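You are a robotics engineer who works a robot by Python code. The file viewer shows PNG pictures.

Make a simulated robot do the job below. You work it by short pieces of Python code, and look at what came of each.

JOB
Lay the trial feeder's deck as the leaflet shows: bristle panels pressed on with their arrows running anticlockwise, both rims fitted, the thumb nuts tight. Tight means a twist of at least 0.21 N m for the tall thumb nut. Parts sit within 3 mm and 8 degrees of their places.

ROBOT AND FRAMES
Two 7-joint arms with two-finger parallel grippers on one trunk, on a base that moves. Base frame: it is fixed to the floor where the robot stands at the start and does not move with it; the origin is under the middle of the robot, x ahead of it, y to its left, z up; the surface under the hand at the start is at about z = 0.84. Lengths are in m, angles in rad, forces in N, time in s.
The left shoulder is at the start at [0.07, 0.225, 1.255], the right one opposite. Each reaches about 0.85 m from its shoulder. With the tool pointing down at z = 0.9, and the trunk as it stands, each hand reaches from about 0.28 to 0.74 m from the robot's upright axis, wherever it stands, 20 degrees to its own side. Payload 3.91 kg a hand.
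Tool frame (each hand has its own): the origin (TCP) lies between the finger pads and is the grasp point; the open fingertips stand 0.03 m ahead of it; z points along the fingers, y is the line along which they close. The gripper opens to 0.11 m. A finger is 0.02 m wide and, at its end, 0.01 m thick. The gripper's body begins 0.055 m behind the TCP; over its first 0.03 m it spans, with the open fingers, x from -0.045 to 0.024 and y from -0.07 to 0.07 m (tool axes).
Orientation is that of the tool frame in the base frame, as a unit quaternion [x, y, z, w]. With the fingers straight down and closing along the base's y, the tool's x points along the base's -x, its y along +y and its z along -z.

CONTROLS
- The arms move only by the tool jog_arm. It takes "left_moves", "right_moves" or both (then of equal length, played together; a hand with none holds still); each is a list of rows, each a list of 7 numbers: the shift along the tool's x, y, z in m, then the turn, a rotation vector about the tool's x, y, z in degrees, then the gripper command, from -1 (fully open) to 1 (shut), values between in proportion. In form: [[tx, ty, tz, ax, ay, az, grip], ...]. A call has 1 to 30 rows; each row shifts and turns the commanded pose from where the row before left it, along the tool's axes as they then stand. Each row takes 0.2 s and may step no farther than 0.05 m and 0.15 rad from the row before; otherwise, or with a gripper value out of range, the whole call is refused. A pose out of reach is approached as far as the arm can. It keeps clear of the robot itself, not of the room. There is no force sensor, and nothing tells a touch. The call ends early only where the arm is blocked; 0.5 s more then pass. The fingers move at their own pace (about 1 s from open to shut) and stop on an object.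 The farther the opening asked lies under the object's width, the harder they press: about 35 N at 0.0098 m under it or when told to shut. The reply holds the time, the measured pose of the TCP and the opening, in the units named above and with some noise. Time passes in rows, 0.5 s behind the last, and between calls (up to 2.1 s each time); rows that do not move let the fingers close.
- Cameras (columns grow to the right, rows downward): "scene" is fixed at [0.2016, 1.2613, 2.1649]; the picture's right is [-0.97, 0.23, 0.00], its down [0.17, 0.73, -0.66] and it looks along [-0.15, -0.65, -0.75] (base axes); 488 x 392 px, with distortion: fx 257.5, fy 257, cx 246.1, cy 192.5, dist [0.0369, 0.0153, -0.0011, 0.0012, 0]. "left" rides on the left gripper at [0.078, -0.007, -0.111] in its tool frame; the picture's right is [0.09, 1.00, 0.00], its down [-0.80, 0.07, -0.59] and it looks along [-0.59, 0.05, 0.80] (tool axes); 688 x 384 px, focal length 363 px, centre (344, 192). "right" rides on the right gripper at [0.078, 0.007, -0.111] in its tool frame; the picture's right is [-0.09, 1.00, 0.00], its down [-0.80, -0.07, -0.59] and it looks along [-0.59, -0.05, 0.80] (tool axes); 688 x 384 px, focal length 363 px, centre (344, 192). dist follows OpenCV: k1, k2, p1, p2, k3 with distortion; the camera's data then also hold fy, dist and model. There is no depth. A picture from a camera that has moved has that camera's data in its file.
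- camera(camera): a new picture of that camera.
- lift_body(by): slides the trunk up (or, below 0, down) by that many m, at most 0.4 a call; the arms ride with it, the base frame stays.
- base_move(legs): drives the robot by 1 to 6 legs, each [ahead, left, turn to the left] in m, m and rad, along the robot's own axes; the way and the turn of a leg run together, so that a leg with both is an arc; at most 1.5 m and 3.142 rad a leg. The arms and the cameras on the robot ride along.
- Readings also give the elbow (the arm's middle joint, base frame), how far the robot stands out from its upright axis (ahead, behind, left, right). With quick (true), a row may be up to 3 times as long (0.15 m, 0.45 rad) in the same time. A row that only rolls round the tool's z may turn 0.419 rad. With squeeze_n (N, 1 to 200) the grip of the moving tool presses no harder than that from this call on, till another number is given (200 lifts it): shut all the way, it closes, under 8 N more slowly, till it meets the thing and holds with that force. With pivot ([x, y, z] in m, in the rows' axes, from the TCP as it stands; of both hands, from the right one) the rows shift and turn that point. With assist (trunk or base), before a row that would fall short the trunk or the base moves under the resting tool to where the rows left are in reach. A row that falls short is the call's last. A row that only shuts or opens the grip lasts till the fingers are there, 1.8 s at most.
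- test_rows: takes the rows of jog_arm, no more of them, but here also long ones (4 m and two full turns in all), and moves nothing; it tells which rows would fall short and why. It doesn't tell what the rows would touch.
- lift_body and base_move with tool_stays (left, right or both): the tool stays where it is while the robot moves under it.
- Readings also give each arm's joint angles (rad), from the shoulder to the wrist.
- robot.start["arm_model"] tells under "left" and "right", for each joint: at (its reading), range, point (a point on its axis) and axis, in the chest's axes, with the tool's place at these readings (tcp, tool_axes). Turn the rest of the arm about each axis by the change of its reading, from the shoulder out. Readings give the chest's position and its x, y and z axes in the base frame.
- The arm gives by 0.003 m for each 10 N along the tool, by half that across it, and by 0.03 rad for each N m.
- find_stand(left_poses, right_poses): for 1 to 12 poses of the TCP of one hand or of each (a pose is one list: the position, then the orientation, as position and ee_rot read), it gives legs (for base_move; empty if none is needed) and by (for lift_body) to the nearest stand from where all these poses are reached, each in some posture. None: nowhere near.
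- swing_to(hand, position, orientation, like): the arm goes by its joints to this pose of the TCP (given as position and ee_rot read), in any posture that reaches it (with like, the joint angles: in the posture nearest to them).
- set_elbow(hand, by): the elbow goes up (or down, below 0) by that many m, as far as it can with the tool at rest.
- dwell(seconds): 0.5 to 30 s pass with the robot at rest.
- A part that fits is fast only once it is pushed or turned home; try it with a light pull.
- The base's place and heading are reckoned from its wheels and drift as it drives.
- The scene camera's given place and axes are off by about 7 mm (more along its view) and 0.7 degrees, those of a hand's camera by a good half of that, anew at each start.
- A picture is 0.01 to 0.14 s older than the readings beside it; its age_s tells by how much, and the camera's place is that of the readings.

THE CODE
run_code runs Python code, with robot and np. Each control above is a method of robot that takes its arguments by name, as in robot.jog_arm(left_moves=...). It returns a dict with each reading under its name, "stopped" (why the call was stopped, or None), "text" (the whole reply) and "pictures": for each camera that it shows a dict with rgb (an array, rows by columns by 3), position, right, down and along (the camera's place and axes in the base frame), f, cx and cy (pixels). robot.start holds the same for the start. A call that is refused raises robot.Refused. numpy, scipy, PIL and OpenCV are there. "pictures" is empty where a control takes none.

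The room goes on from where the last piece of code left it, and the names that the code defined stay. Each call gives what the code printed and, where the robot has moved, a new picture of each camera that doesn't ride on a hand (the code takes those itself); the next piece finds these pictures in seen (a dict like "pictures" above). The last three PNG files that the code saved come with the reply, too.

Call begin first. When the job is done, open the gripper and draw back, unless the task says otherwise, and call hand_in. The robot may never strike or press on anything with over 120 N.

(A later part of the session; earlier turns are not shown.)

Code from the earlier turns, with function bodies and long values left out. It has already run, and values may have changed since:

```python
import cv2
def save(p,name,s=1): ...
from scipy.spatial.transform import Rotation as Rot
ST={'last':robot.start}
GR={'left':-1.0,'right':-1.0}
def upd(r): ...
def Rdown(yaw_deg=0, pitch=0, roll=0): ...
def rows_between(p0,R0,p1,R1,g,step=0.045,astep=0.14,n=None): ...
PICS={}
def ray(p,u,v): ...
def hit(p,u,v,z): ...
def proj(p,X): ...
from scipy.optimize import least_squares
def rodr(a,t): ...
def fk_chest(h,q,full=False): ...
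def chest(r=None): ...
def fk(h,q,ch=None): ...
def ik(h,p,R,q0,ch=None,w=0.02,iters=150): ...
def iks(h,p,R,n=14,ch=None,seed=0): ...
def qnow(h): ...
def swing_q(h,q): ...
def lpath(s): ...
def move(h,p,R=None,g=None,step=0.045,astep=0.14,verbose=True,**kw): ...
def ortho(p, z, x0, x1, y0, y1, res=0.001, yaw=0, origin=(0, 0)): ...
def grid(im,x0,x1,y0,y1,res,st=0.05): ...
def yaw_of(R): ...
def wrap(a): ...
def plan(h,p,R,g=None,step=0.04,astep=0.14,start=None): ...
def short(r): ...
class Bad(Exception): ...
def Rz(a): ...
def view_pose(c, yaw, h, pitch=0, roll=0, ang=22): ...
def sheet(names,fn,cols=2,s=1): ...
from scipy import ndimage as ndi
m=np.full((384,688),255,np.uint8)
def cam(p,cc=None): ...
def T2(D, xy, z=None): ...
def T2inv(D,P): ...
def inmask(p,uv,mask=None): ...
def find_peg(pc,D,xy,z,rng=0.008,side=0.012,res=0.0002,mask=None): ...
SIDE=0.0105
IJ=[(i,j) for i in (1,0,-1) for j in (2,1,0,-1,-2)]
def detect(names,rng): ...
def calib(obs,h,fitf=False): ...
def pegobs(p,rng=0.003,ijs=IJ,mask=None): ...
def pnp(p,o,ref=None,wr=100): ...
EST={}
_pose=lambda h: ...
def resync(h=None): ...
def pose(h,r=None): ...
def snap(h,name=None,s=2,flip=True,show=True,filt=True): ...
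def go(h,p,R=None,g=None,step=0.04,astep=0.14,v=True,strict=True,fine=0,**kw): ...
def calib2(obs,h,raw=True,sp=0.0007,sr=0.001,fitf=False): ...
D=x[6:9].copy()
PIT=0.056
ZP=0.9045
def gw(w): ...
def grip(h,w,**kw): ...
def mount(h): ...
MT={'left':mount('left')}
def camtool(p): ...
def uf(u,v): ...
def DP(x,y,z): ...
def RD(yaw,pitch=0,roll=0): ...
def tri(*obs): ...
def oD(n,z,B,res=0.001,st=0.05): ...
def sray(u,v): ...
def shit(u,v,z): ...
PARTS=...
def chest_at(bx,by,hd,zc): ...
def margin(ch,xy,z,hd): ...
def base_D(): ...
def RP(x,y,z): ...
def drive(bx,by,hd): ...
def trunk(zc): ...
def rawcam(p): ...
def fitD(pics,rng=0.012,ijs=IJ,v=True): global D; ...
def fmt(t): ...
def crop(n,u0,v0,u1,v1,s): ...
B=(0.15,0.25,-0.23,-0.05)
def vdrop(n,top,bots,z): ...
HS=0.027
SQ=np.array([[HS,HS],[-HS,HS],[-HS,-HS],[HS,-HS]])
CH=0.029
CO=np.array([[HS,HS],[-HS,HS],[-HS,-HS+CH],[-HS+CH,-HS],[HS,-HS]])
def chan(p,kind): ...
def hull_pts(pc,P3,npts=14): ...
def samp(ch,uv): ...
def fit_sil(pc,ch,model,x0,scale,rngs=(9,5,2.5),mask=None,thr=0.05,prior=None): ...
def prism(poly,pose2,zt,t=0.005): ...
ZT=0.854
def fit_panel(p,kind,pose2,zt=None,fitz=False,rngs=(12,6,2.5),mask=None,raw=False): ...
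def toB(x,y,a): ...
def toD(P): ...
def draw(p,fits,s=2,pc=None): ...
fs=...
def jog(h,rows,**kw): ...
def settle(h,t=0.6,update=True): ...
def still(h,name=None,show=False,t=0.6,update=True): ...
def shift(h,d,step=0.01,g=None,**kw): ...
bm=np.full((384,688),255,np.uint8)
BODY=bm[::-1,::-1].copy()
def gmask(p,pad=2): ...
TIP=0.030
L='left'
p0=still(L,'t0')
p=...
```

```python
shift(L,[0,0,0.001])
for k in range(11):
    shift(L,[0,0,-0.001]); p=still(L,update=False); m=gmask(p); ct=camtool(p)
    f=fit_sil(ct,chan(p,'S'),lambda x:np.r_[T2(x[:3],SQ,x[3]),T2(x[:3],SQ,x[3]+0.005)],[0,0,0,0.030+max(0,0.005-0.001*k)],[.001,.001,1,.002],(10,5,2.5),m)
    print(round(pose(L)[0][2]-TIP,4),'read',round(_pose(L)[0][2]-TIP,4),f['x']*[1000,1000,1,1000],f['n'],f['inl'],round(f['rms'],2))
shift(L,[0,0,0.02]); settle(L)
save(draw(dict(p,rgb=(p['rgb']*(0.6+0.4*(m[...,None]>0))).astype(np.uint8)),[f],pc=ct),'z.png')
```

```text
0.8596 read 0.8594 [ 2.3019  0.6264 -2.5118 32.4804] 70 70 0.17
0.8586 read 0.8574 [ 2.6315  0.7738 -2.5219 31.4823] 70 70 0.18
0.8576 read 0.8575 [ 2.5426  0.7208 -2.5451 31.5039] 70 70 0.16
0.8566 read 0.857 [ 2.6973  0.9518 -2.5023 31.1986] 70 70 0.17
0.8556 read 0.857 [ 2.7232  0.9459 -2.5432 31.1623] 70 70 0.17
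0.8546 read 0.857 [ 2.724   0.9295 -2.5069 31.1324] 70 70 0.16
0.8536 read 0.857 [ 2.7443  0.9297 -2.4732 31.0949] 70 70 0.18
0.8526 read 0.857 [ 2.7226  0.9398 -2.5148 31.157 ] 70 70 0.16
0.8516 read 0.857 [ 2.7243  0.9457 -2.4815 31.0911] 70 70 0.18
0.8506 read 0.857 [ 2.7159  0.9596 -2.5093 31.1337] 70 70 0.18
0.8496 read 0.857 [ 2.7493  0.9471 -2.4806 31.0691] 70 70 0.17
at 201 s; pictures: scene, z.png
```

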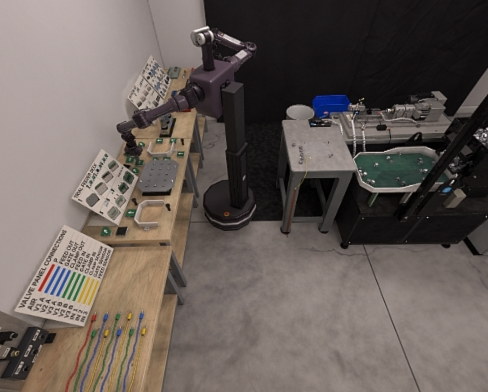

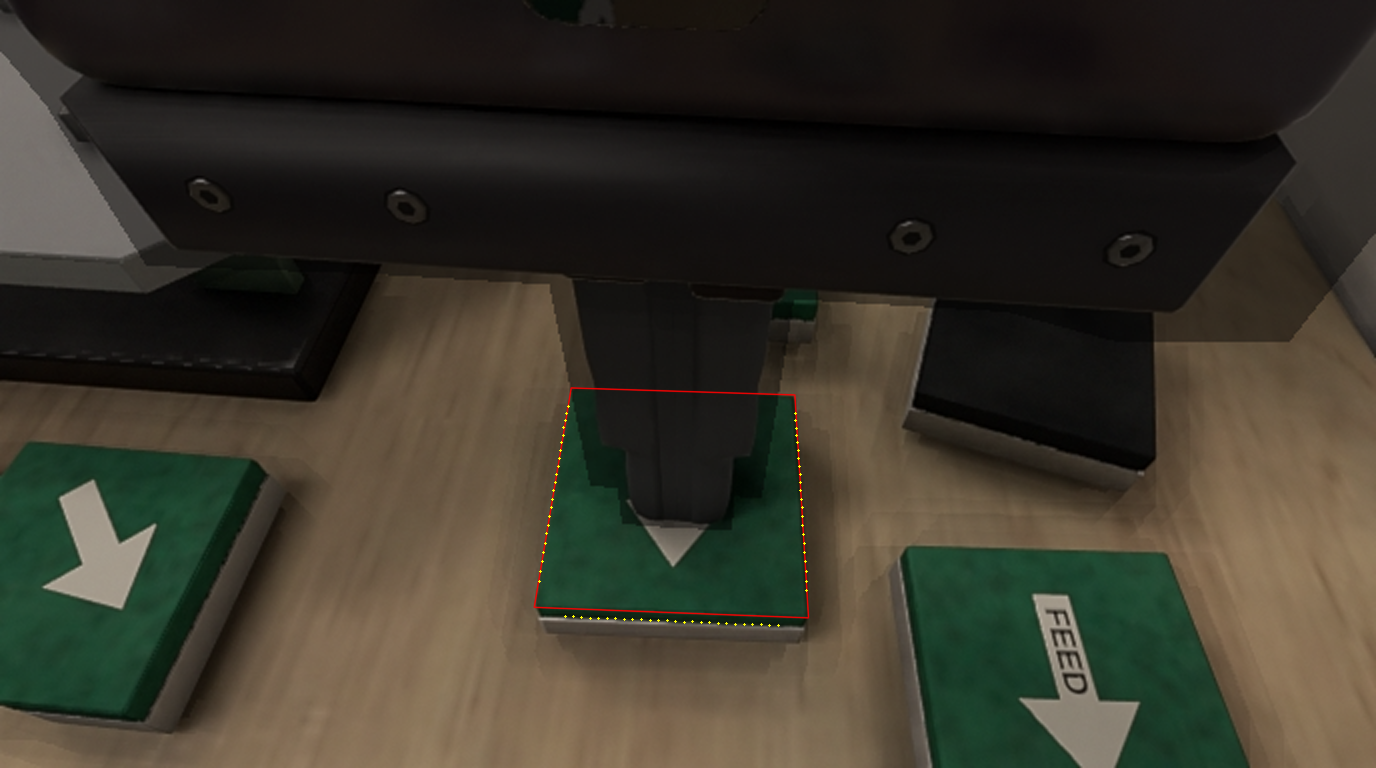

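```python
ZT=0.856; TIP=0.031
def toolpose(p):
    t,Rm=MT[p['hand']]; M=np.stack([p['right'],p['down'],p['along']],1); R=Rot.from_matrix(M)*Rm.inv()
    return np.array(p['position'])-R.apply(t),R
def fit_rel(p,kind,pose2,zt,fitz=True,rngs=(12,6,2.5)):
    m=gmask(p); f=fit_panel(p,kind,pose2,zt,False,rngs,m)
    if f is None: return None
    if fitz:
        f2=fit_panel(p,kind,f['x'],zt,True,(4,2.5),m)
        if f2 is not None: f=f2
    else: f['x']=np.r_[f['x'],zt]
    tp,tR=toolpose(p); f['t']=tR.inv().apply(np.r_[f['x'][:2],f['x'][3]]-tp); f['a']=wrap(f['x'][2]-yaw_of(tR))
    return f
def pf(f): return 'tool %s a %.2f n %d/%d/%d rms %.2f'%((f['t']*1000).round(1),f['a'],f['inl'],f['n'],f['N'],f['rms'])
ANG=dict(C1=0,C2=0,C3=-3,C4=0,S1=-87.3,S2=-88,S3=-15,S4=0,S5=0,S6=0,S7=0,S8=0,K1=-12,K2=13,K3=0)
HELD={}
def approach(k,a,off=(0,0),w=0.066,hi=0.10,via=True):
    # a: panel yaw minus tool yaw (multiple of 90); off: grip point in the panel's frame
    kind=k[0]; P=toB(*PARTS[k],ANG[k])
    def tgt(P,z): return T2(P,off,z)[0],Rdown(P[2]-a)
    pp,R=tgt(P,ZT+TIP+hi); go(L,pp,R,g=gw(w),v=False)
    p=still(L,'ap0'); f=fit_rel(p,kind,P,ZT,False,(16,8,4,2.5)); print(k,'hi',toD(f['x'][:3]),pf(f)); ims=[draw(p,[f],1)]
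    if f['inl']<0.6*f['n'] or f['n']<15: save(ims[0],'z.png',2); raise Bad('poor fit')
    P=f['x'][:3]
    pp,R=tgt(P,ZT+TIP+0.012); go(L,pp,R,step=0.02,v=False)
    p=still(L,'ap1'); f=fit_rel(p,kind,P,ZT); print(k,'lo',toD(f['x'][:3]),round(f['x'][3],4),pf(f)); ims.append(draw(p,[f],1))
    HELD.update(k=k,kind=kind,a=a,off=off,P=f['x'],ims=ims,f=f); return f
def grasp(depth=0.0065,force=25,zfix=True):
    f=HELD['f']; P=HELD['P']; a=HELD['a']
    zt=0.5*(P[3]+ZT) if zfix else P[3]
    if abs(P[3]-ZT)>0.004: raise Bad('height?')
    R=Rdown(P[2]-a); pp=T2(P,HELD['off'],zt+TIP-depth)[0]-R.apply([0.0005,0,0])
    go(L,np.r_[pp[:2],pose(L)[0][2]-0.004],R,v=False); go(L,pp,R,step=0.008,v=False); d=settle(L)
    jog(L,[[0,0,0,0,0,0,gw(0.040)]],squeeze_n=force); settle(L,0.6); w0=ST['last']['left_gripper_width']
    shift(L,[0,0,0.03],0.01); p=still(L,'held')
    tp,tR=toolpose(p); P0=np.r_[T2((tp[0],tp[1],yaw_of(tR)+a),-np.array(HELD['off']))[0],yaw_of(tR)+a]
    f=fit_rel(p,HELD['kind'],P0,tp[2]-TIP+depth); HELD['t']=f['t']; HELD['ah']=f['a']; HELD['ims'].append(draw(p,[f],1))
    print('held w',w0,p['w'],'dev',d.round(1),pf(f)); return f
grip(L,0.066)
f=approach('S1',180,hi=0.06)
f=grasp()
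sheet(HELD['ims'],'sheet.png')
```

```text
S1 hi [  0.1952  -0.1749 -87.4916] tool [-0.7  2.2 90.5] a -179.95 n 68/72/72 rms 0.38
S1 lo [  0.1963  -0.1769 -87.3257] 0.8561 tool [ 0.9 -0.7 42.7] a -179.86 n 87/87/87 rms 0.21
held w 0.0545 0.0545 dev [ 0.2 -0.7 -0.2] tool [-1.2  0.  24.1] a 179.95 n 65/65/93 rms 0.17
at 212 s; pictures: scene, sheet.png
```

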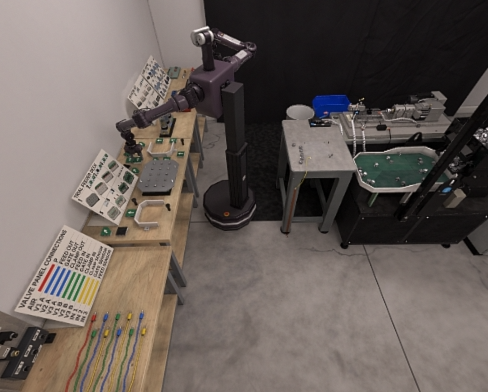

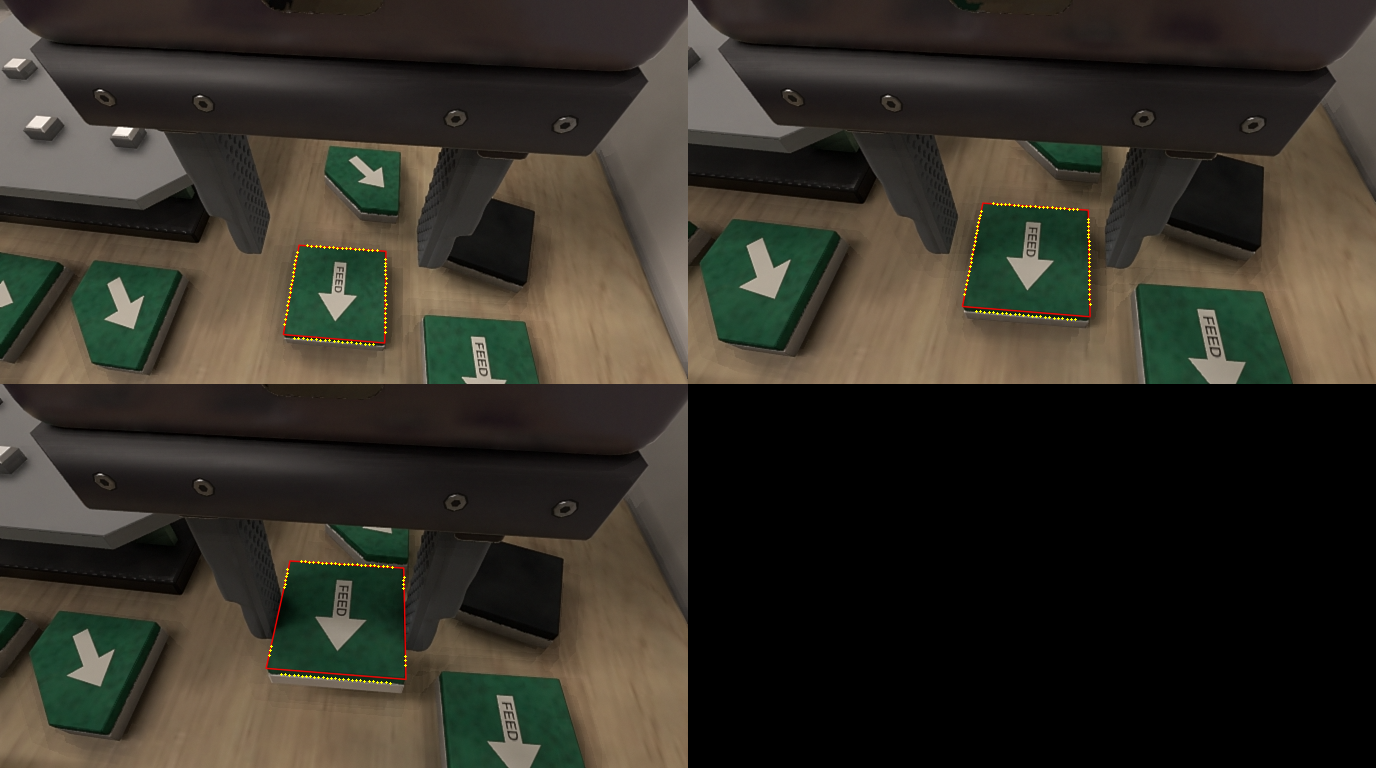

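```python
PLACED={}
ZD=ZP-0.0095; ZS=ZD+0.015
def heldmask(p,pad=4):
    m=gmask(p)
    if HELD.get('t') is not None:
        tp,tR=toolpose(p); c=tp+tR.apply(HELD['t']); P=prism((CO if HELD['kind']=='C' else SQ)*1.03,(c[0],c[1],yaw_of(tR)+HELD['ah']),c[2],0.016)
        cv2.fillConvexPoly(m,cv2.convexHull(np.round(proj(cam(p),P)).astype(np.int32)),0)
    return m
def placedmask(p,m):
    m=m.copy()
    for ij in PLACED:
        P=prism(SQ,toB(ij[0]*PIT,ij[1]*PIT,0),ZS,0.015); cv2.fillConvexPoly(m,cv2.convexHull(np.round(proj(cam(p),P)).astype(np.int32)),0)
    return m
def deck_fix(p,rng=0.004,fitz=True):
    # where the deck appears from this picture: returns (Dx,Dy,Dyaw,dz)
    m=placedmask(p,heldmask(p)); pc=cam(p); o=pegobs(p,rng,[ij for ij in IJ if ij not in PLACED],m)
    if len(o)<2: return None,o
    xy=np.array([a[0] for a in o])*PIT; uv=np.array([a[1] for a in o]); x0=np.r_[D,0]
    s=least_squares(lambda x:np.r_[(proj(pc,T2(x[:3],xy,ZP+x[3]))-uv).ravel()/0.35,(x-x0)/[0.003,0.003,0.2,0.0008]],x0,loss='soft_l1',x_scale=[.001,.001,.2,.001])
    return s.x,[(a[0],a[1],np.round(e*0.35,1)) for a,e in zip(o,s.fun[:-4].reshape(-1,2))]
def place_pose(ij,arrow,lift,bias=(0,0),Dk=None,dz=0):
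    Dk=D if Dk is None else Dk
    R=Rdown(Dk[2]+arrow-HELD['ah']); c=T2(Dk,np.array(ij)*PIT+bias,ZS+dz+lift)[0]
    return c-R.apply(HELD['t']),R
def held_err(p,x,ij,arrow):
    tp,tR=toolpose(p); c=tp+tR.apply(HELD['t'])
    return np.r_[(T2inv(x[:3],c)[0]-np.array(ij)*PIT)*1000,(c[2]-ZS-x[3])*1000,wrap(yaw_of(tR)+HELD['ah']-x[2]-arrow)]
def refit_held(p):
    tp,tR=toolpose(p); c=tp+tR.apply(HELD['t']); f=fit_rel(p,HELD['kind'],np.r_[c[:2],yaw_of(tR)+HELD['ah']],c[2],rngs=(4,2.5)); return f
def drawdeck(p,x,o,f=None,s=2):
    im=draw(p,[f],s)[::-1,::-1].copy(); pc=cam(p)
    for ij in IJ:
        uv=proj(pc,T2(x[:3],np.array(ij)*PIT+SQ/HS*SIDE/2,ZP+x[3]))*s-0.5
        cv2.polylines(im,[np.round(uv*16).astype(np.int32)],True,(0,255,255) if any(a[0]==ij for a in o) else (80,80,255),1,cv2.LINE_AA,4)
    return np.ascontiguousarray(im[::-1,::-1])
ij,arrow=(1,0),90
p0,R0=pose(L); go(L,np.r_[p0[:2],1.0],R0,v=False)
pp,R=place_pose(ij,arrow,0.06); go(L,pp,R); settle(L)
pp,R=place_pose(ij,arrow,0.019); go(L,pp,R,step=0.015)
p=still(L,'pl0'); x,o=deck_fix(p); f=refit_held(p); print(pf(f)); print(x,o); print(held_err(p,x,ij,arrow))
save(drawdeck(p,x,o,f),'z.png')
```

```text
left [ 0.5546 -0.171   0.9941] dev [-0.9 -0.3 -1.4] rdev [-0.23  0.11  0.24] w 0.0545 q [ 1.1   1.75 -1.58  1.84 -1.09 -0.04  0.56]
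left [ 0.5546 -0.171   0.9531] dev [ 0.1 -0.7  0.8] rdev [-0.14  0.18  0.24] w 0.0545 q [ 1.04  1.68 -1.64  1.77 -0.97 -0.06  0.55]
tool [-0.9  0.  23.5] a 179.98 n 65/65/93 rms 0.17
None [((-1, 0), array([109.1612, 106.5618]), np.float32(2.8501575))]
Traceback (most recent call last):
  File "code41", line 41, in <module>
    p=still(L,'pl0'); x,o=deck_fix(p); f=refit_held(p); print(pf(f)); print(x,o); print(held_err(p,x,ij,arrow))
                                                                                        ~~~~~~~~^^^^^^^^^^^^^^
  File "code41", line 28, in held_err
    return np.r_[(T2inv(x[:3],c)[0]-np.array(ij)*PIT)*1000,(c[2]-ZS-x[3])*1000,wrap(yaw_of(tR)+HELD['ah']-x[2]-arrow)]
                        ~^^^^
TypeError: 'NoneType' object is not subscriptable
at 220 s; pictures: scene
```

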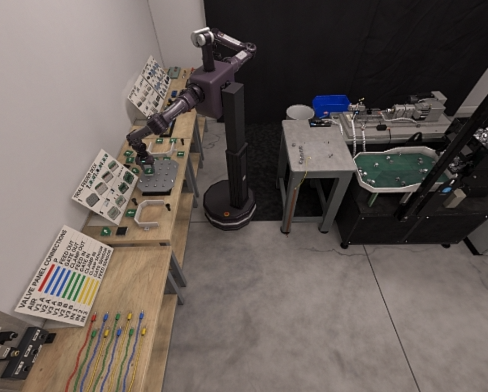

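```python
m=heldmask(p)
save(drawdeck(dict(p,rgb=(p['rgb']*(0.6+0.4*(m[...,None]>0))).astype(np.uint8)),np.r_[D,0],o,f),'z.png')
```

```text
at 220 s; pictures: z.png
```

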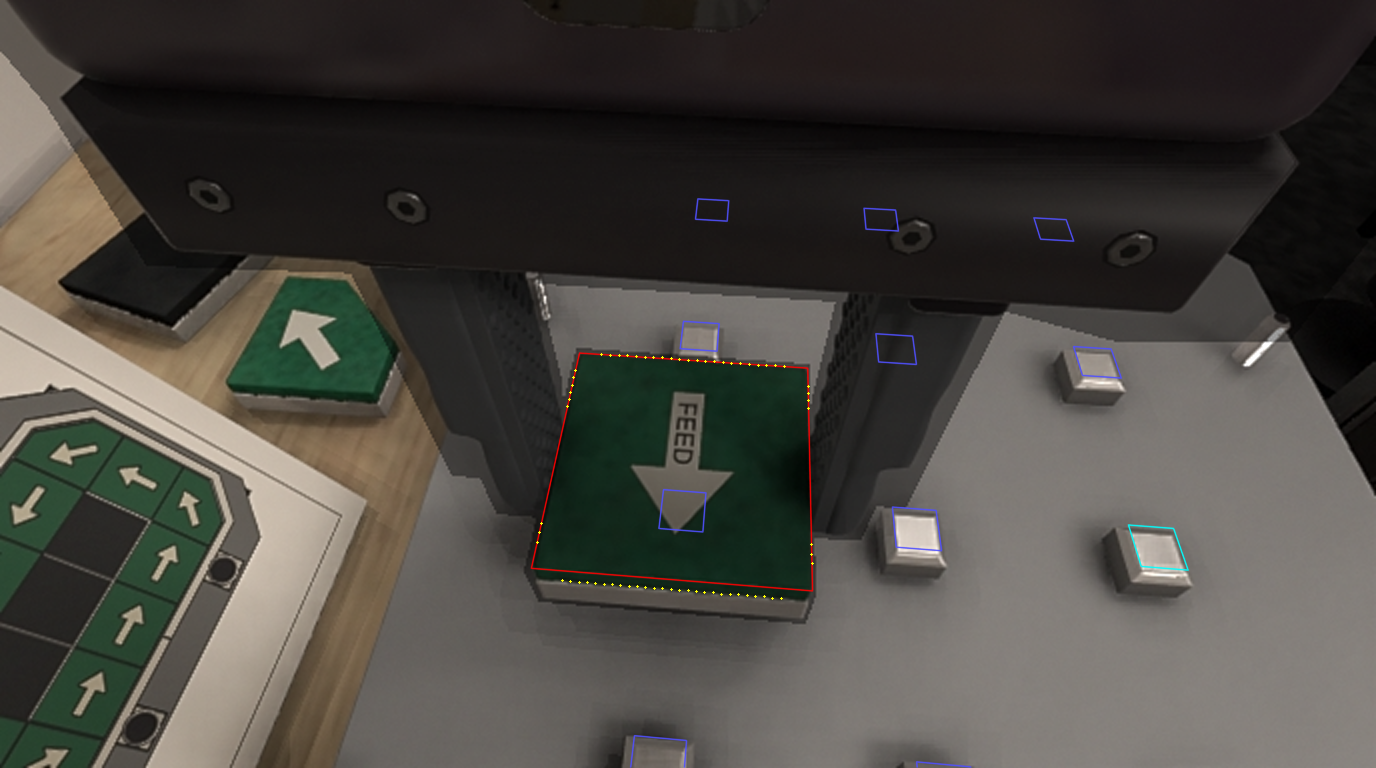

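```python
def gmask(p,pad=1):
    ct=camtool(p); w=max(p['w'],0)/2
    m=np.full((384,688),255,np.uint8); cv2.fillPoly(m,[np.array([(0,0),(688,0),(688,20),(640,60),(650,82),(593,158),(88,127),(29,50),(45,40),(0,5)])],0); m=m[::-1,::-1].copy()
    for sg in (1,-1):
        for (x0,x1,y1,z0,z1) in [(-0.009,0.0105,0.0095,0.010,0.0298),(-0.009,0.0105,0.0135,-0.055,0.0105),(-0.01,0.022,0.0175,-0.075,-0.05)]:
            P=np.array([[x,sg*(w+y),z] for x in (x0,x1) for y in (0,y1) for z in (z0,z1)])
            cv2.fillConvexPoly(m,cv2.convexHull(np.round(proj(ct,P)-0.5).astype(np.int32)),0)
    return cv2.erode(m,np.ones((2*pad+1,2*pad+1),np.uint8))
def find_peg(pc,D,xy,z,rng=0.008,side=0.012,res=0.0002,mask=None):
    c=T2(D,xy)[0]; hw=rng+side/2+0.003; sq=np.array([[1,1],[1,-1],[-1,1],[-1,-1],[0,0]])
    if not inmask(pc,proj(pc,T2((c[0],c[1],D[2]),sq*(side/2),z)),mask).all(): return None
    g=ortho(pc,z,-hw,hw,-hw,hw,res,D[2],c).astype(np.float32).mean(2); g=np.sqrt(g+5)
    gy=ndi.gaussian_filter(g,2,order=(1,0)); gx=ndi.gaussian_filter(g,2,order=(0,1)); k=int(round(side/2/res)); L_=int(k*1.6)
    gy=ndi.uniform_filter1d(gy,L_,axis=1); gx=ndi.uniform_filter1d(gx,L_,axis=0)
    f=lambda a: np.sign(a)*np.sqrt(np.abs(a))
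    sc=f(np.roll(gy,k,0))+f(-np.roll(gy,-k,0))+f(np.roll(gx,k,1))+f(-np.roll(gx,-k,1))
    n0=int(round(hw/res)); w=int(rng/res); sub=sc[n0-w:n0+w+1,n0-w:n0+w+1]
    i,j=np.unravel_index(sub.argmax(),sub.shape)
    P=T2((c[0],c[1],D[2]),[[(w-i)*res,(w-j)*res]],z)
    if not inmask(pc,proj(pc,T2((P[0,0],P[0,1],D[2]),sq*(side/2+0.0008),z)),mask).all(): return None
    return proj(pc,P)[0],sub.max(),P[0]
def white(rgb): return np.log(rgb[...,0].astype(np.float32)+25)
def arrow_model(p,f):
    res=0.0001; im=ortho(cam(p),f['x'][3],-0.024,0.024,-0.024,0.024,res,f['x'][2],f['x'][:2]); w=white(im)
    lo,hi=np.percentile(w,40),np.percentile(w,95); b=(w>(lo+hi)/2).astype(np.uint8)
    c=max(cv2.findContours(b,cv2.RETR_EXTERNAL,cv2.CHAIN_APPROX_NONE)[0],key=cv2.contourArea); ap=cv2.approxPolyDP(c,12,True)[:,0]
    c=c[:,0].astype(float); idx=[int(np.linalg.norm(c-a,axis=1).argmin()) for a in ap]; pts=[];nn=[]
    xy=np.c_[0.024-c[:,1]*res,0.024-c[:,0]*res]
    for a,b_ in zip(idx,np.roll(idx,-1)):
        seg=xy[a:b_] if b_>a else np.r_[xy[a:],xy[:b_]]; n=len(seg); seg=seg[int(.2*n):int(.8*n)]
        mu=seg.mean(0); t=np.linalg.svd(seg-mu)[2][0]; s=(seg-mu)@t; nv=np.array([t[1],-t[0]])
        q=mu+nv*0.001
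        if b[int((0.024-q[0])/res),int((0.024-q[1])/res)]: nv=-nv
        for u in np.linspace(s.min(),s.max(),max(3,int(np.ptp(s)/0.0018))): pts.append(mu+u*t); nn.append(nv)
    print('arrow corners',(xy[idx]*1000).round(1).tolist()); return np.array(pts),np.array(nn)
ARW={}
ph=PICS['held']; ARW['S']=arrow_model(ph,refit_held(ph))
def arrow_obs(p,x,m,rg):
    pc=cam(p); ch=white(p['rgb']); out=[]
    for ij,(kind,ang) in PLACED.items():
        if kind not in ARW: continue
        P=T2((ij[0]*PIT,ij[1]*PIT,ang),ARW[kind][0]); Nn=T2((0,0,ang),ARW[kind][1]); Tn=np.c_[-Nn[:,1],Nn[:,0]]
        pj=lambda Q:proj(pc,T2(x[:3],Q,ZS+x[3]))
        uv=pj(P); t=pj(P+Tn*0.001)-uv; N=np.c_[t[:,1],-t[:,0]]; N/=np.linalg.norm(N,axis=1)[:,None]; N*=np.sign(((pj(P+Nn*0.001)-uv)*N).sum(1))[:,None]
        ss=np.arange(-rg-1,rg+1.01,0.25); g=-ndi.gaussian_filter1d(samp(ch,uv[:,None]+ss[None,:,None]*N[:,None]),2.5,axis=1,order=1)*4; g[:,:4]=0;g[:,-4:]=0
        tg=uv+ss[g.argmax(1)][:,None]*N; ok=(g.max(1)>0.12)&inmask(pc,tg,m)&inmask(pc,uv,m)
        if ok.sum()>=5: out.append((ij,P[ok],N[ok],tg[ok]))
    return out
def deck_fix(p,rng=0.004,arng=(8,4,2),pri=(0.004,0.004,0.2,0.0008)):
    m0=heldmask(p); m=placedmask(p,m0); pc=cam(p); o=pegobs(p,rng,[ij for ij in IJ if ij not in PLACED],m)
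    xy=np.array([a[0] for a in o]).reshape(-1,2)*PIT; uv=np.array([a[1] for a in o]).reshape(-1,2); x0=np.r_[D,0]; x=x0.copy()
    for rg in arng:
        A=arrow_obs(p,x,m0,rg)
        def res(x):
            r=[(proj(pc,T2(x[:3],xy,ZP+x[3]))-uv).ravel()/0.4] if len(o) else []
            r+=[((proj(pc,T2(x[:3],P,ZS+x[3]))-tg)*N).sum(1)/1.0 for _,P,N,tg in A]
            return np.concatenate(r+[(x-x0)/pri])
        s=least_squares(res,x,loss='soft_l1' if rg>4 else 'cauchy',f_scale=1.5,x_scale=[.001,.001,.2,.001]); x=s.x
    info=[(a[0],np.round(e*0.4,1).tolist()) for a,e in zip(o,s.fun[:2*len(o)].reshape(-1,2))]; k=2*len(o)
    for ij,P,N,tg in A: info.append((ij,'arrow',len(P),round(float(np.sqrt(np.mean(s.fun[k:k+len(P)]**2))),2))); k+=len(P)
    return x,info
x,o=deck_fix(p); f=refit_held(p); print(pf(f)); print((x-np.r_[D,0])*[1000,1000,1,1000],o); print(held_err(p,x,ij,arrow))
m=heldmask(p)
save(drawdeck(dict(p,rgb=(p['rgb']*(0.6+0.4*(m[...,None]>0))).astype(np.uint8)),x,o,f),'z.png')
```

```text
arrow corners [[17.5, 0.0], [2.4, 10.8], [2.0, 3.5], [-17.2, 3.5], [-17.7, -3.4], [2.0, -3.8], [3.0, -10.9]]
tool [-1.   0.  23.5] a 179.99 n 69/69/93 rms 0.19
[ 0.1066  1.4366  0.0372 -1.1831] [((0, 0), [0.2, -0.0]), ((-1, 0), [-0.2, 0.0]), ((-1, -1), [-0.1, 0.0])]
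[ 0.1066 -0.8028 20.7022  0.0324]
at 220 s; pictures: z.png
```

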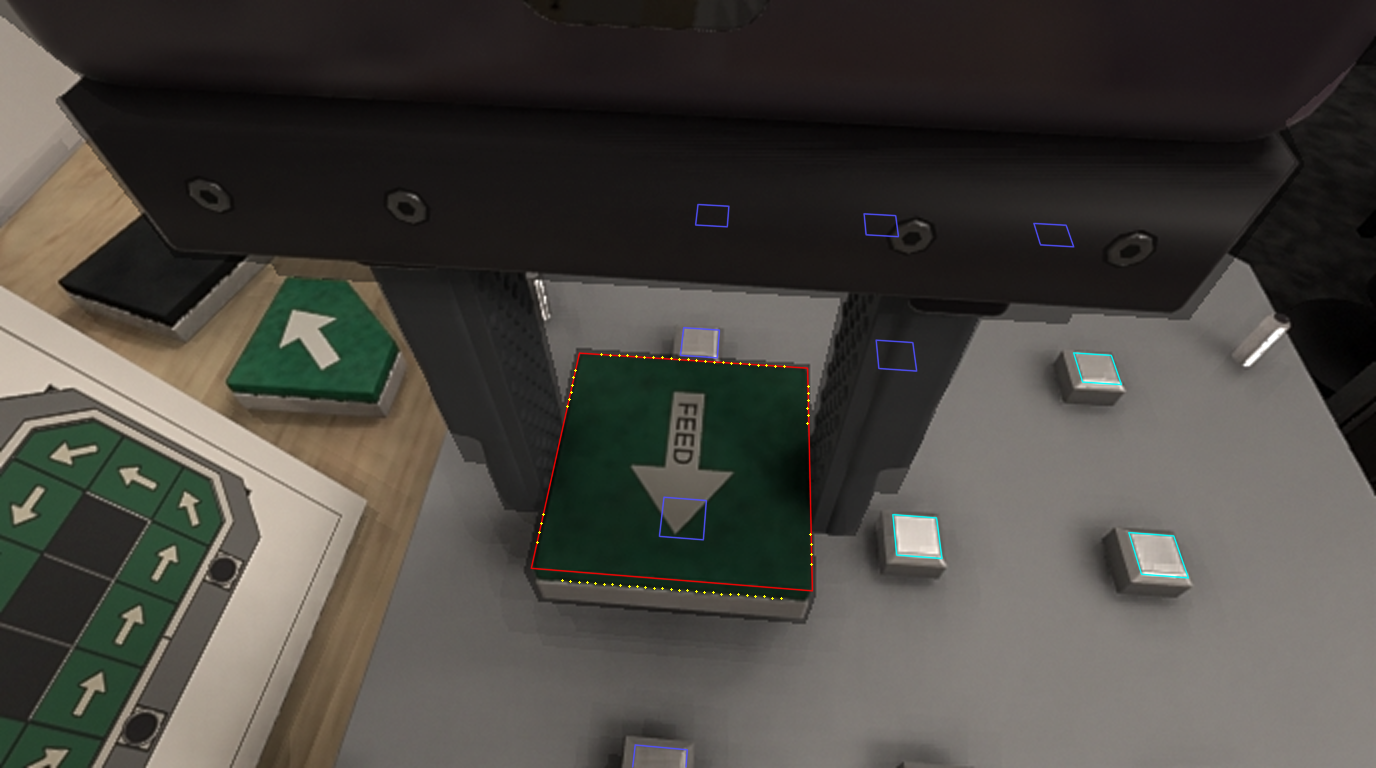

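```python
def check(ij,arrow,update=True,v=True):
    p=still(L,'chk',update=update); f=refit_held(p)
    if f is not None and f['inl']>0.7*f['n']: HELD['t']=f['t']; HELD['ah']=f['a']
    x,o=deck_fix(p); e=held_err(p,x,ij,arrow); HELD['last']=(p,x,o,f)
    if v: print('err',e.round(2),'cmd z %.4f read %.4f'%(pose(L)[0][2],_pose(L)[0][2]),pf(f),'lm',len(o))
    return e
def correct(e,lift,bias=(0,0)):
    d=T2((0,0,D[2]),[(bias[0]-e[0])/1000,(bias[1]-e[1])/1000],(lift-e[2])/1000)[0]
    p0,R0=pose(L); go(L,p0+d,Rz(-e[3] if abs(e[3])>0.15 else 0)*R0,step=0.005,v=False)
e=check(ij,arrow); correct(e,12); e=check(ij,arrow); correct(e,10)
for k in range(7):
    e=check(ij,arrow,False); shift(L,[0,0,-0.0015])
e=check(ij,arrow,False)
save(drawdeck(*HELD['last']),'z.png')
```

```text
err [ 0.1  -0.78 21.17  0.07] cmd z 0.9538 read 0.9544 tool [-1.   0.  23.5] a 179.99 n 69/69/93 rms 0.18 lm 3
err [-0.46  0.47 11.6   0.3 ] cmd z 0.9445 read 0.9443 tool [-0.9  0.  23.3] a -179.96 n 68/68/93 rms 0.26 lm 3
err [-0.39  0.01  8.23 -0.15] cmd z 0.9429 read 0.9431 tool [-1.2  0.  24. ] a -179.96 n 66/70/93 rms 0.29 lm 1
err [ 0.39  0.79  8.25 -0.27] cmd z 0.9414 read 0.9423 tool [-1.   0.1 23.6] a 179.87 n 67/69/93 rms 0.26 lm 3
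err [ 0.11  0.34  6.45 -0.26] cmd z 0.9399 read 0.9406 tool [-1.1  0.1 23.7] a 179.86 n 65/69/93 rms 0.29 lm 1
err [-0.21  0.18  4.75 -0.28] cmd z 0.9384 read 0.9393 tool [-1.1  0.2 23.8] a 179.76 n 65/69/93 rms 0.30 lm 1
err [-0.31  0.49  4.89 -0.26] cmd z 0.9369 read 0.9390 tool [-1.   0.1 23.6] a 179.94 n 69/69/93 rms 0.25 lm 1
err [-0.27  0.47  4.86 -0.26] cmd z 0.9354 read 0.9390 tool [-1.   0.1 23.6] a 179.94 n 66/69/93 rms 0.27 lm 1
err [-0.35  0.57  4.89 -0.31] cmd z 0.9339 read 0.9390 tool [-1.   0.1 23.6] a 179.90 n 66/69/93 rms 0.27 lm 1
err [-0.33  0.48  4.87 -0.29] cmd z 0.9324 read 0.9390 tool [-1.   0.1 23.6] a 179.93 n 66/69/93 rms 0.27 lm 1
at 231 s; pictures: scene, z.png
```

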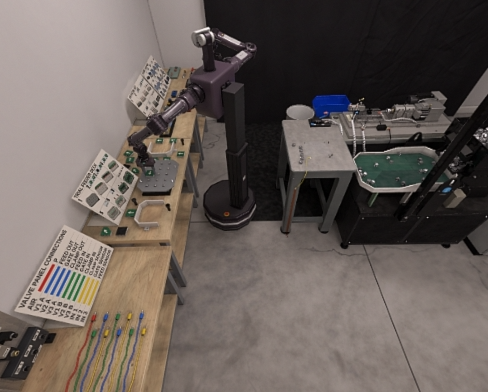

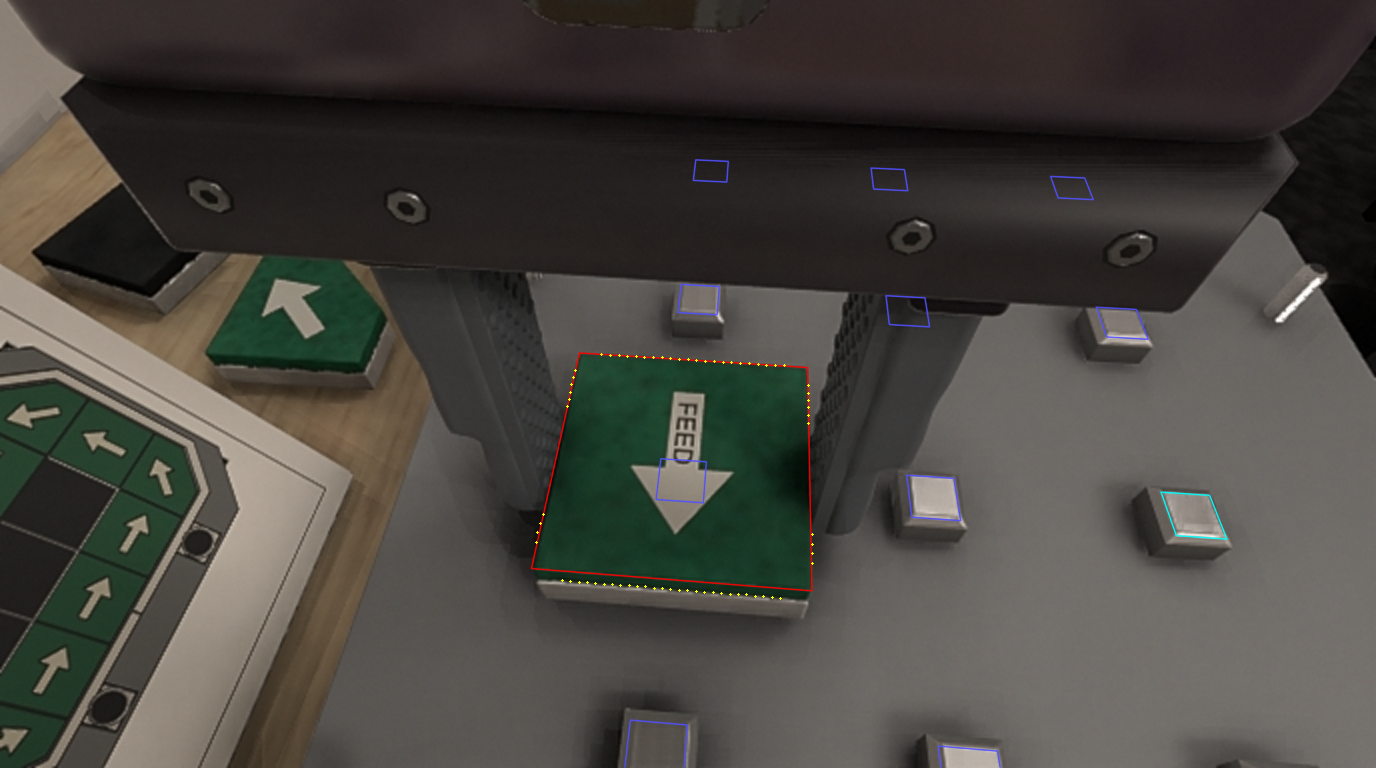

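```python
def release(back):
    shift(L,[0,0,back]); jog(L,[[0,0,0,0,0,0,gw(0.063)]]); settle(L,0.5,False); shift(L,[0,0,0.02],0.007); HELD['t']=None
def look_panel(ij,kind,arrow,zt,update=True,name='lp'):
    p=still(L,name,update=update); f=fit_rel(p,kind,toB(ij[0]*PIT,ij[1]*PIT,arrow),zt,rngs=(8,4,2.5)); PLACED[ij]=(None,arrow); x,o=deck_fix(p)
    e=np.r_[(T2inv(x[:3],f['x'][:2])[0]-np.array(ij)*PIT)*1000,(f['x'][3]-ZS-x[3])*1000,wrap(f['x'][2]-x[2]-arrow)]
    HELD['last']=(p,x,o,f); return e,f,o
release(0.005)
e,f,o=look_panel(ij,'S',arrow,ZS+0.005); print(e.round(2),pf(f),o)
grip(L,0.0)
go(L,DP(ij[0]*PIT,ij[1]*PIT,ZS+TIP+0.007),step=0.01,v=False); settle(L)
for k in range(9):
    shift(L,[0,0,-0.0025]); e,f,o=look_panel(ij,'S',arrow,_pose(L)[0][2]-TIP,False); print('cmd z %.4f read %.4f'%(pose(L)[0][2],_pose(L)[0][2]),e.round(2),pf(f),len(o))
    if pose(L)[0][2]-_pose(L)[0][2]<-0.0135: break
save(drawdeck(*HELD['last']),'z.png')
```

```text
[ 0.24  0.93  5.68 -0.14] tool [ 0.7 -1.1 41.8] a -179.99 n 88/88/88 rms 0.25 [((1, -1), [0.0, -0.3]), ((0, 0), [0.2, 0.2]), ((-1, 0), [-0.3, -0.1]), ((-1, -1), [0.0, 0.2])]
cmd z 0.9454 read 0.9467 [ 0.26  1.15  6.01 -0.27] tool [ 2.1 -0.7 30.6] a 179.80 n 73/73/92 rms 0.18 4
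cmd z 0.9429 read 0.9467 [ 0.29  1.11  6.14 -0.38] tool [ 2.1 -0.7 30.6] a 179.79 n 73/73/92 rms 0.18 4
cmd z 0.9404 read 0.9467 [ 0.33  1.04  6.1  -0.39] tool [ 2.  -0.7 30.6] a 179.78 n 73/73/92 rms 0.18 4
cmd z 0.9379 read 0.9466 [ 0.27  1.08  6.07 -0.34] tool [ 2.  -0.7 30.6] a 179.78 n 73/73/92 rms 0.19 4
cmd z 0.9354 read 0.9466 [ 0.25  0.99  5.57 -0.19] tool [ 2.  -0.8 30.7] a 179.79 n 73/73/92 rms 0.17 4
cmd z 0.9329 read 0.9466 [ 0.23  1.11  5.88 -0.21] tool [ 2.  -0.8 30.6] a 179.76 n 73/73/92 rms 0.19 4
at 246 s; pictures: scene, z.png
```

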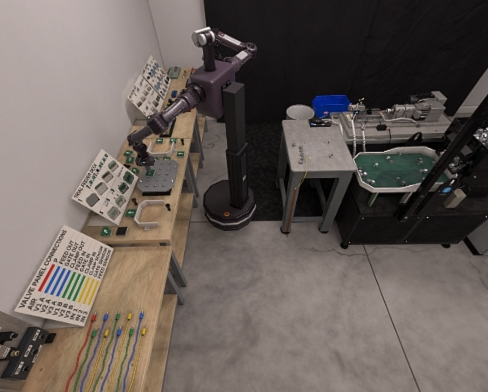

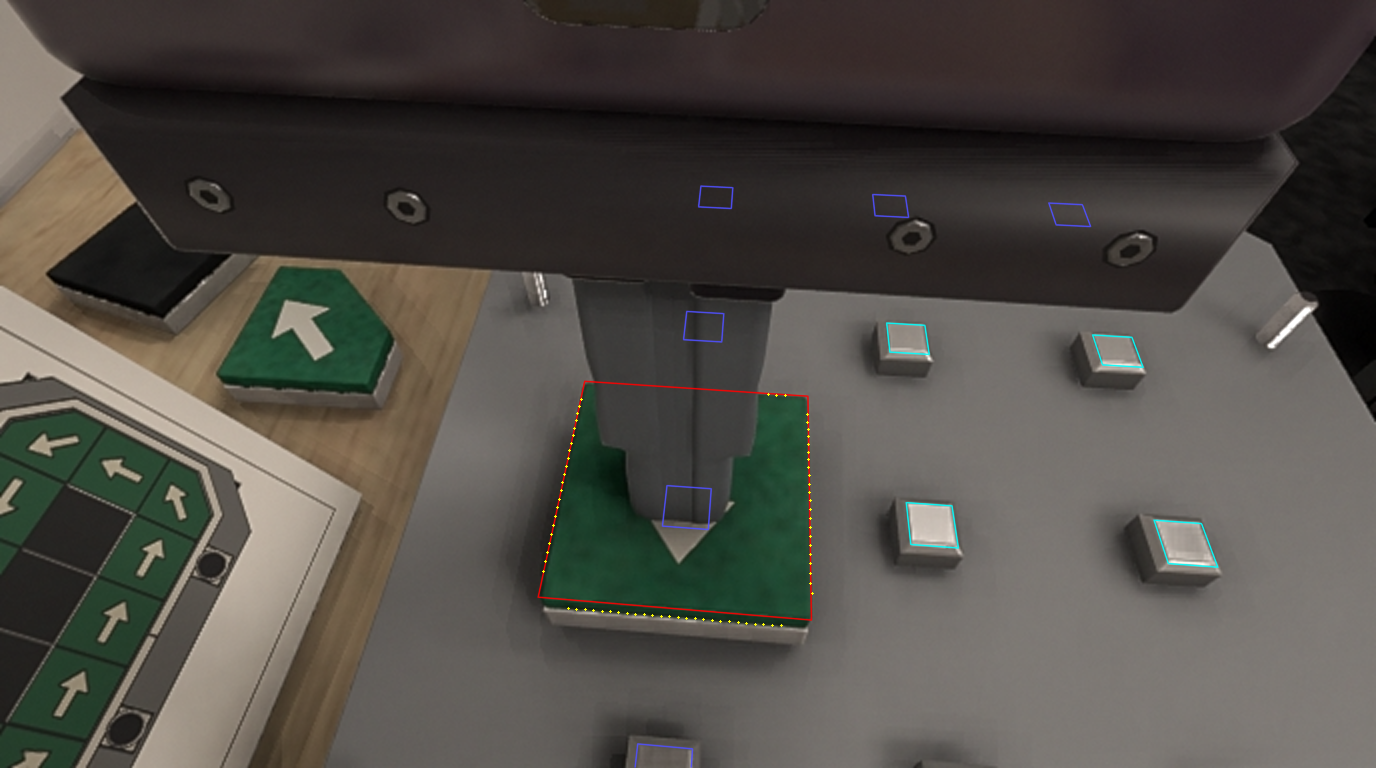

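```python
shift(L,[0,0,0.05],0.015); settle(L)
grip(L,0.11)
p,R=view_pose(DP(0.056,0,0.905),D[2]-90,0.11,45,0,24); print(T2inv(D,p),p, 'tip z',p[2]+R.apply([0,0,0.03])[2])
rows=plan(L,p,R); print(robot.test_rows(left_moves=rows)['text'])
p2,R2=view_pose(DP(0.056,0,0.905),D[2]-40,0.11,45,0,24); print(T2inv(D,p2),p2)
rows=plan(L,p2,R2); print(robot.test_rows(left_moves=rows)['text'])
```

```text
[[0.056  0.1529]] [ 0.5918 -0.0239  0.9917] tip z 0.9704522727852477
every row is in reach
[[-0.0611  0.0983]] [ 0.4648 -0.0481  0.9917]
every row is in reach
at 250 s; pictures: scene
```

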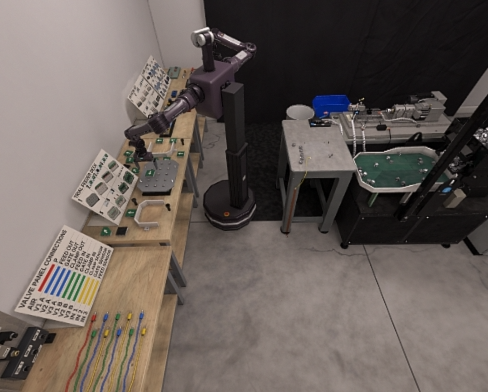

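```python
p,R=view_pose(DP(0.056,0,0.905),D[2]-70,0.08,50,0,17); print(T2inv(D,p),p)
go(L,p+[0,0,0.04],R); go(L,p,R); p=still(L,'side0',True)
uv=proj(cam(p),DP(0.056,0,0.905))[0]; u,v=688-uv[0],384-uv[1]
save(crop('side0',int(u-120),int(v-60),int(u+120),min(384,int(v+60)),6),'z.png')
```

```text
[[0.0378 0.0501]] [ 0.5489 -0.1191  0.9734]
left [ 0.5489 -0.1191  1.0134] dev [0.4 1.3 0.4] rdev [ 0.27  0.23 -0.36] w 0.1097 q [ 1.3   2.03 -2.08  1.57 -0.36  0.89  0.62]
left [ 0.5489 -0.1191  0.9734] dev [ 1.3  1.7 -0.7] rdev [ 0.24  0.05 -0.36] w 0.1097 q [ 1.42  1.94 -2.3   1.48 -0.22  0.89  0.65]
at 254 s; pictures: scene, side0.png, z.png
```

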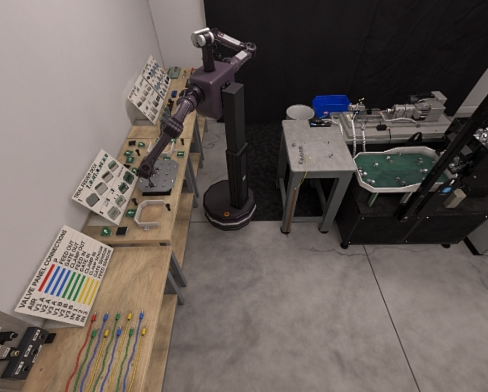

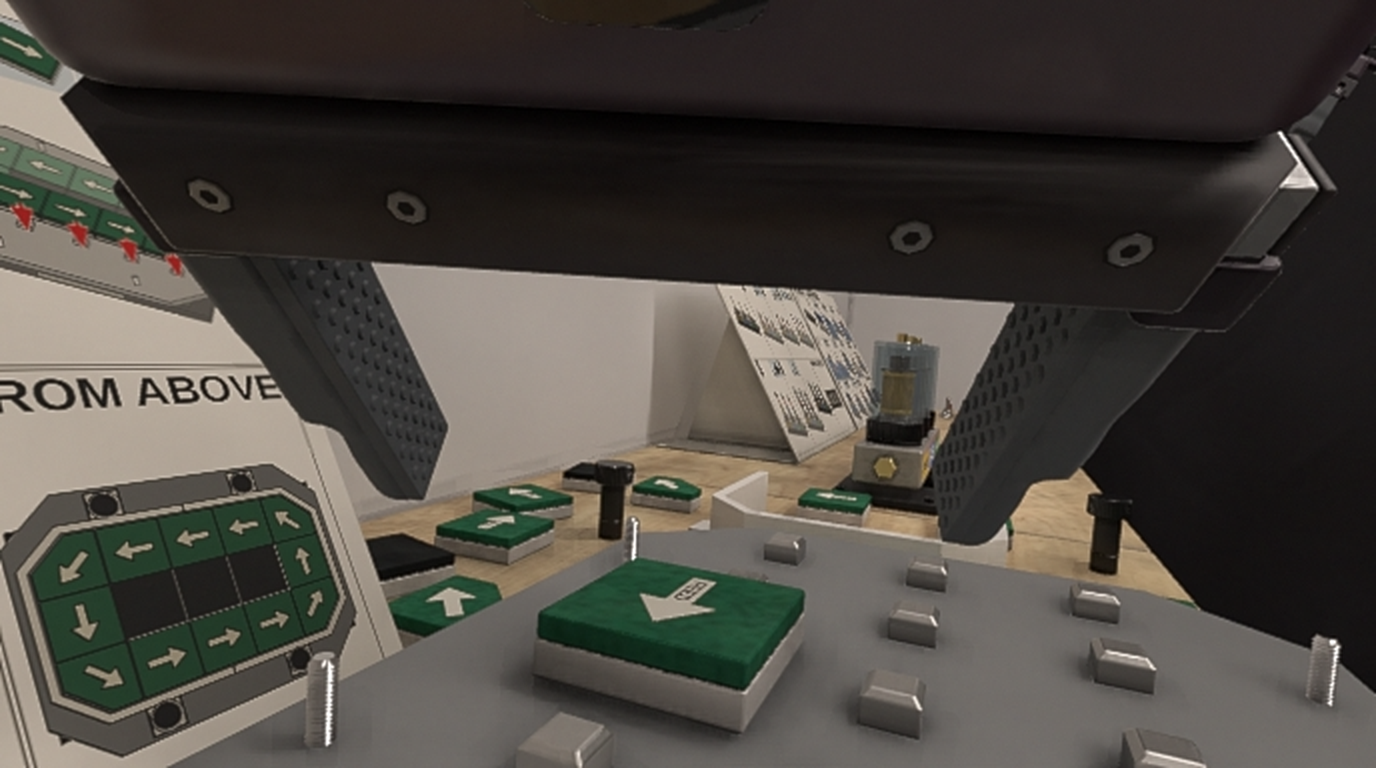

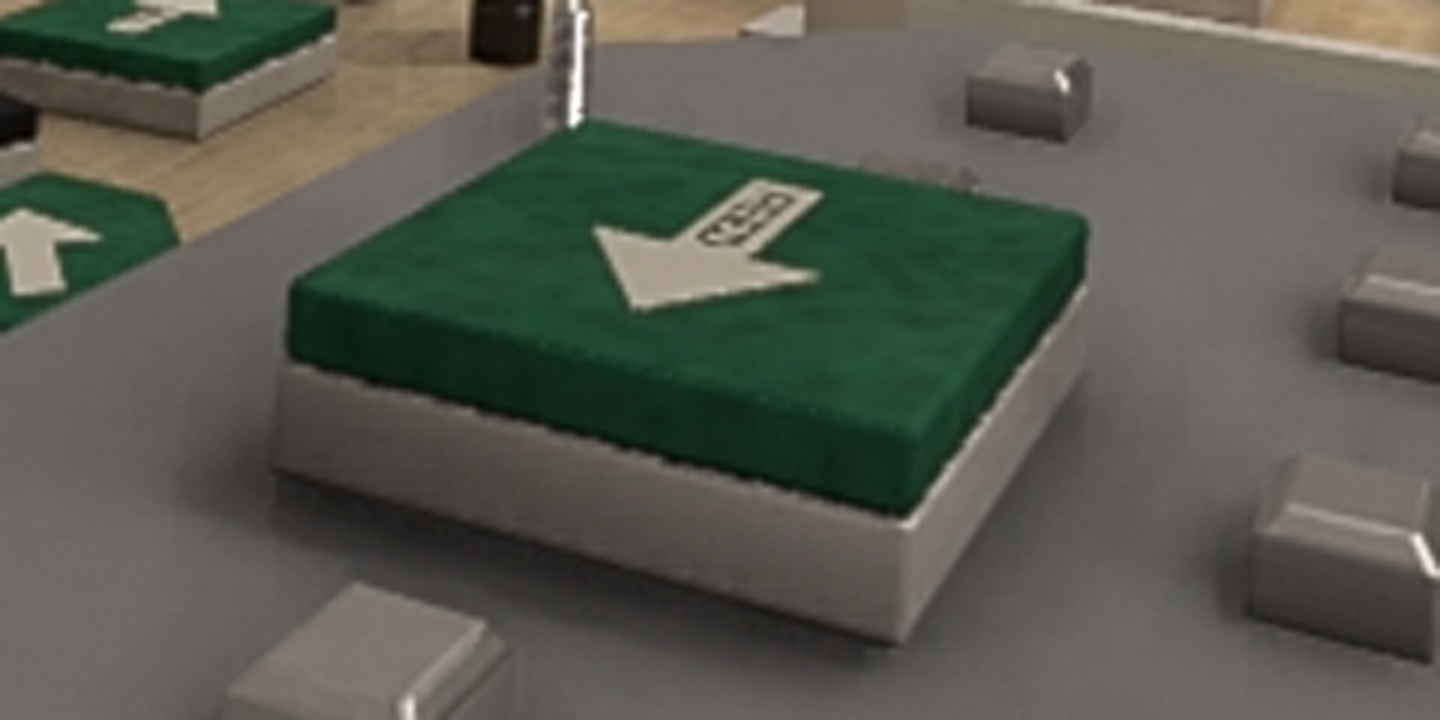

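```python
p=PICS['side0']; pc=cam(p); u0,v0=int(u-120),int(v-60)
def zat(pc,xy,uvf):
    zs=np.linspace(0.80,0.98,1801); P=T2(D,np.tile(xy,(len(zs),1)),zs); uv=proj(pc,P); d=np.linalg.norm(uv-uf(*uvf),axis=1); return round(zs[d.argmin()]*1000,1),round(d.min(),1)
cz=lambda a,b:(u0+a/6,v0+b/6)
h=0.0272
print('near',[zat(pc,(0.056-h,h),cz(*a)) for a in [(912,430),(906,520),(903,645)]])
print('left',[zat(pc,(0.056+h,h),cz(*a)) for a in [(291,286),(287,358),(274,466)]])
print('right',[zat(pc,(0.056-h,-h),cz(*a)) for a in [(1086,217),(1085,283),(1082,366)]])
print('peg 0,0',[zat(pc,(0.0072,0.0072),cz(*a)) for a in [(1340,303),(1337,347)]])
print('peg 0,1',[zat(pc,(0.0072,0.056+0.0072),cz(*a)) for a in [(1256,541),(1248,615)]],[zat(pc,(-0.0072,0.056+0.0072),(a/2,b/2)) for a,b in [(921,708),(918,738)]],zat(pc,(0.00525,0.056+0.00525),cz(1272,503)))
print('peg 1,-2',[zat(pc,(0.056+0.0072,-0.112+0.0072),cz(*a)) for a in [(968,88),(966,125)]])
print('stud',[zat(pc,(0.1025,0.07),(a/2,b/2)) for a,b in [(321,657),(319,743)]],[zat(pc,(-0.1025,0.07),(a/2,b/2)) for a,b in [(1326,639),(1321,702)]],[zat(pc,(-0.1025,-0.07),(a/2,b/2)) for a,b in [(1326,639),(1321,702)]])
```

```text
near [(np.float64(915.8), np.float64(2.9)), (np.float64(909.1), np.float64(2.8)), (np.float64(899.7), np.float64(1.9))]
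left [(np.float64(915.3), np.float64(0.6)), (np.float64(909.2), np.float64(0.7)), (np.float64(900.1), np.float64(1.9))]
right [(np.float64(915.2), np.float64(2.8)), (np.float64(908.8), np.float64(2.2)), (np.float64(900.7), np.float64(1.6))]
peg 0,0 [(np.float64(923.4), np.float64(9.4)), (np.float64(919.9), np.float64(9.4))]
peg 0,1 [(np.float64(929.5), np.float64(21.2)), (np.float64(925.5), np.float64(20.8))] [(np.float64(931.2), np.float64(3.7)), (np.float64(926.5), np.float64(3.4))] (np.float64(931.1), np.float64(16.1))
peg 1,-2 [(np.float64(903.2), np.float64(1.7)), (np.float64(898.1), np.float64(1.6))]
stud [(np.float64(916.2), np.float64(8.4)), (np.float64(898.3), np.float64(7.8))] [(np.float64(953.8), np.float64(354.1)), (np.float64(948.0), np.float64(351.0))] [(np.float64(914.7), np.float64(1.7)), (np.float64(897.1), np.float64(2.9))]
at 254 s; pictures: none, as the robot has not moved
```

```python
h=0.007
print('peg 0,-1',[zat(pc,(h,-0.056+h),cz(*a)) for a in [(1340,303),(1337,347)]])
print('peg 0,0',[zat(pc,(h,h),cz(*a)) for a in [(1256,541),(1248,615)]],[zat(pc,(-h,h),(a/2,b/2)) for a,b in [(921,708),(918,738)]],zat(pc,(0.00525,0.00525),cz(1272,503)))
print('peg -1,-1',[zat(pc,(-0.056-h,-0.056+h),(a/2,b/2)) for a,b in [(1155,668),(1151,692)]])
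im=cv2.resize(p['rgb'],None,fx=5,fy=5,interpolation=cv2.INTER_CUBIC)
for ij_ in IJ:
    for hh,z,c in [(0.00525,ZP,(0,255,255)),(0.007,ZP-0.0025,(255,255,0)),(0.007,0.897,(255,0,0))]:
        uv=proj(pc,T2(D,np.array(ij_)*PIT+SQ/HS*hh,z))*5-0.5
        for a in uv: cv2.circle(im,tuple(int(round(b)) for b in a),2,c,-1)
save(np.ascontiguousarray(im[::-1,::-1][1300:1920,1250:3100]),'z.png')
```

```text
peg 0,-1 [(np.float64(904.1), np.float64(2.9)), (np.float64(899.5), np.float64(2.8))]
peg 0,0 [(np.float64(904.1), np.float64(1.9)), (np.float64(898.2), np.float64(2.3))] [(np.float64(905.4), np.float64(3.6)), (np.float64(898.4), np.float64(3.8))] (np.float64(906.7), np.float64(4.1))
peg -1,-1 [(np.float64(905.2), np.float64(5.2)), (np.float64(898.6), np.float64(6.0))]
at 254 s; pictures: z.png
```

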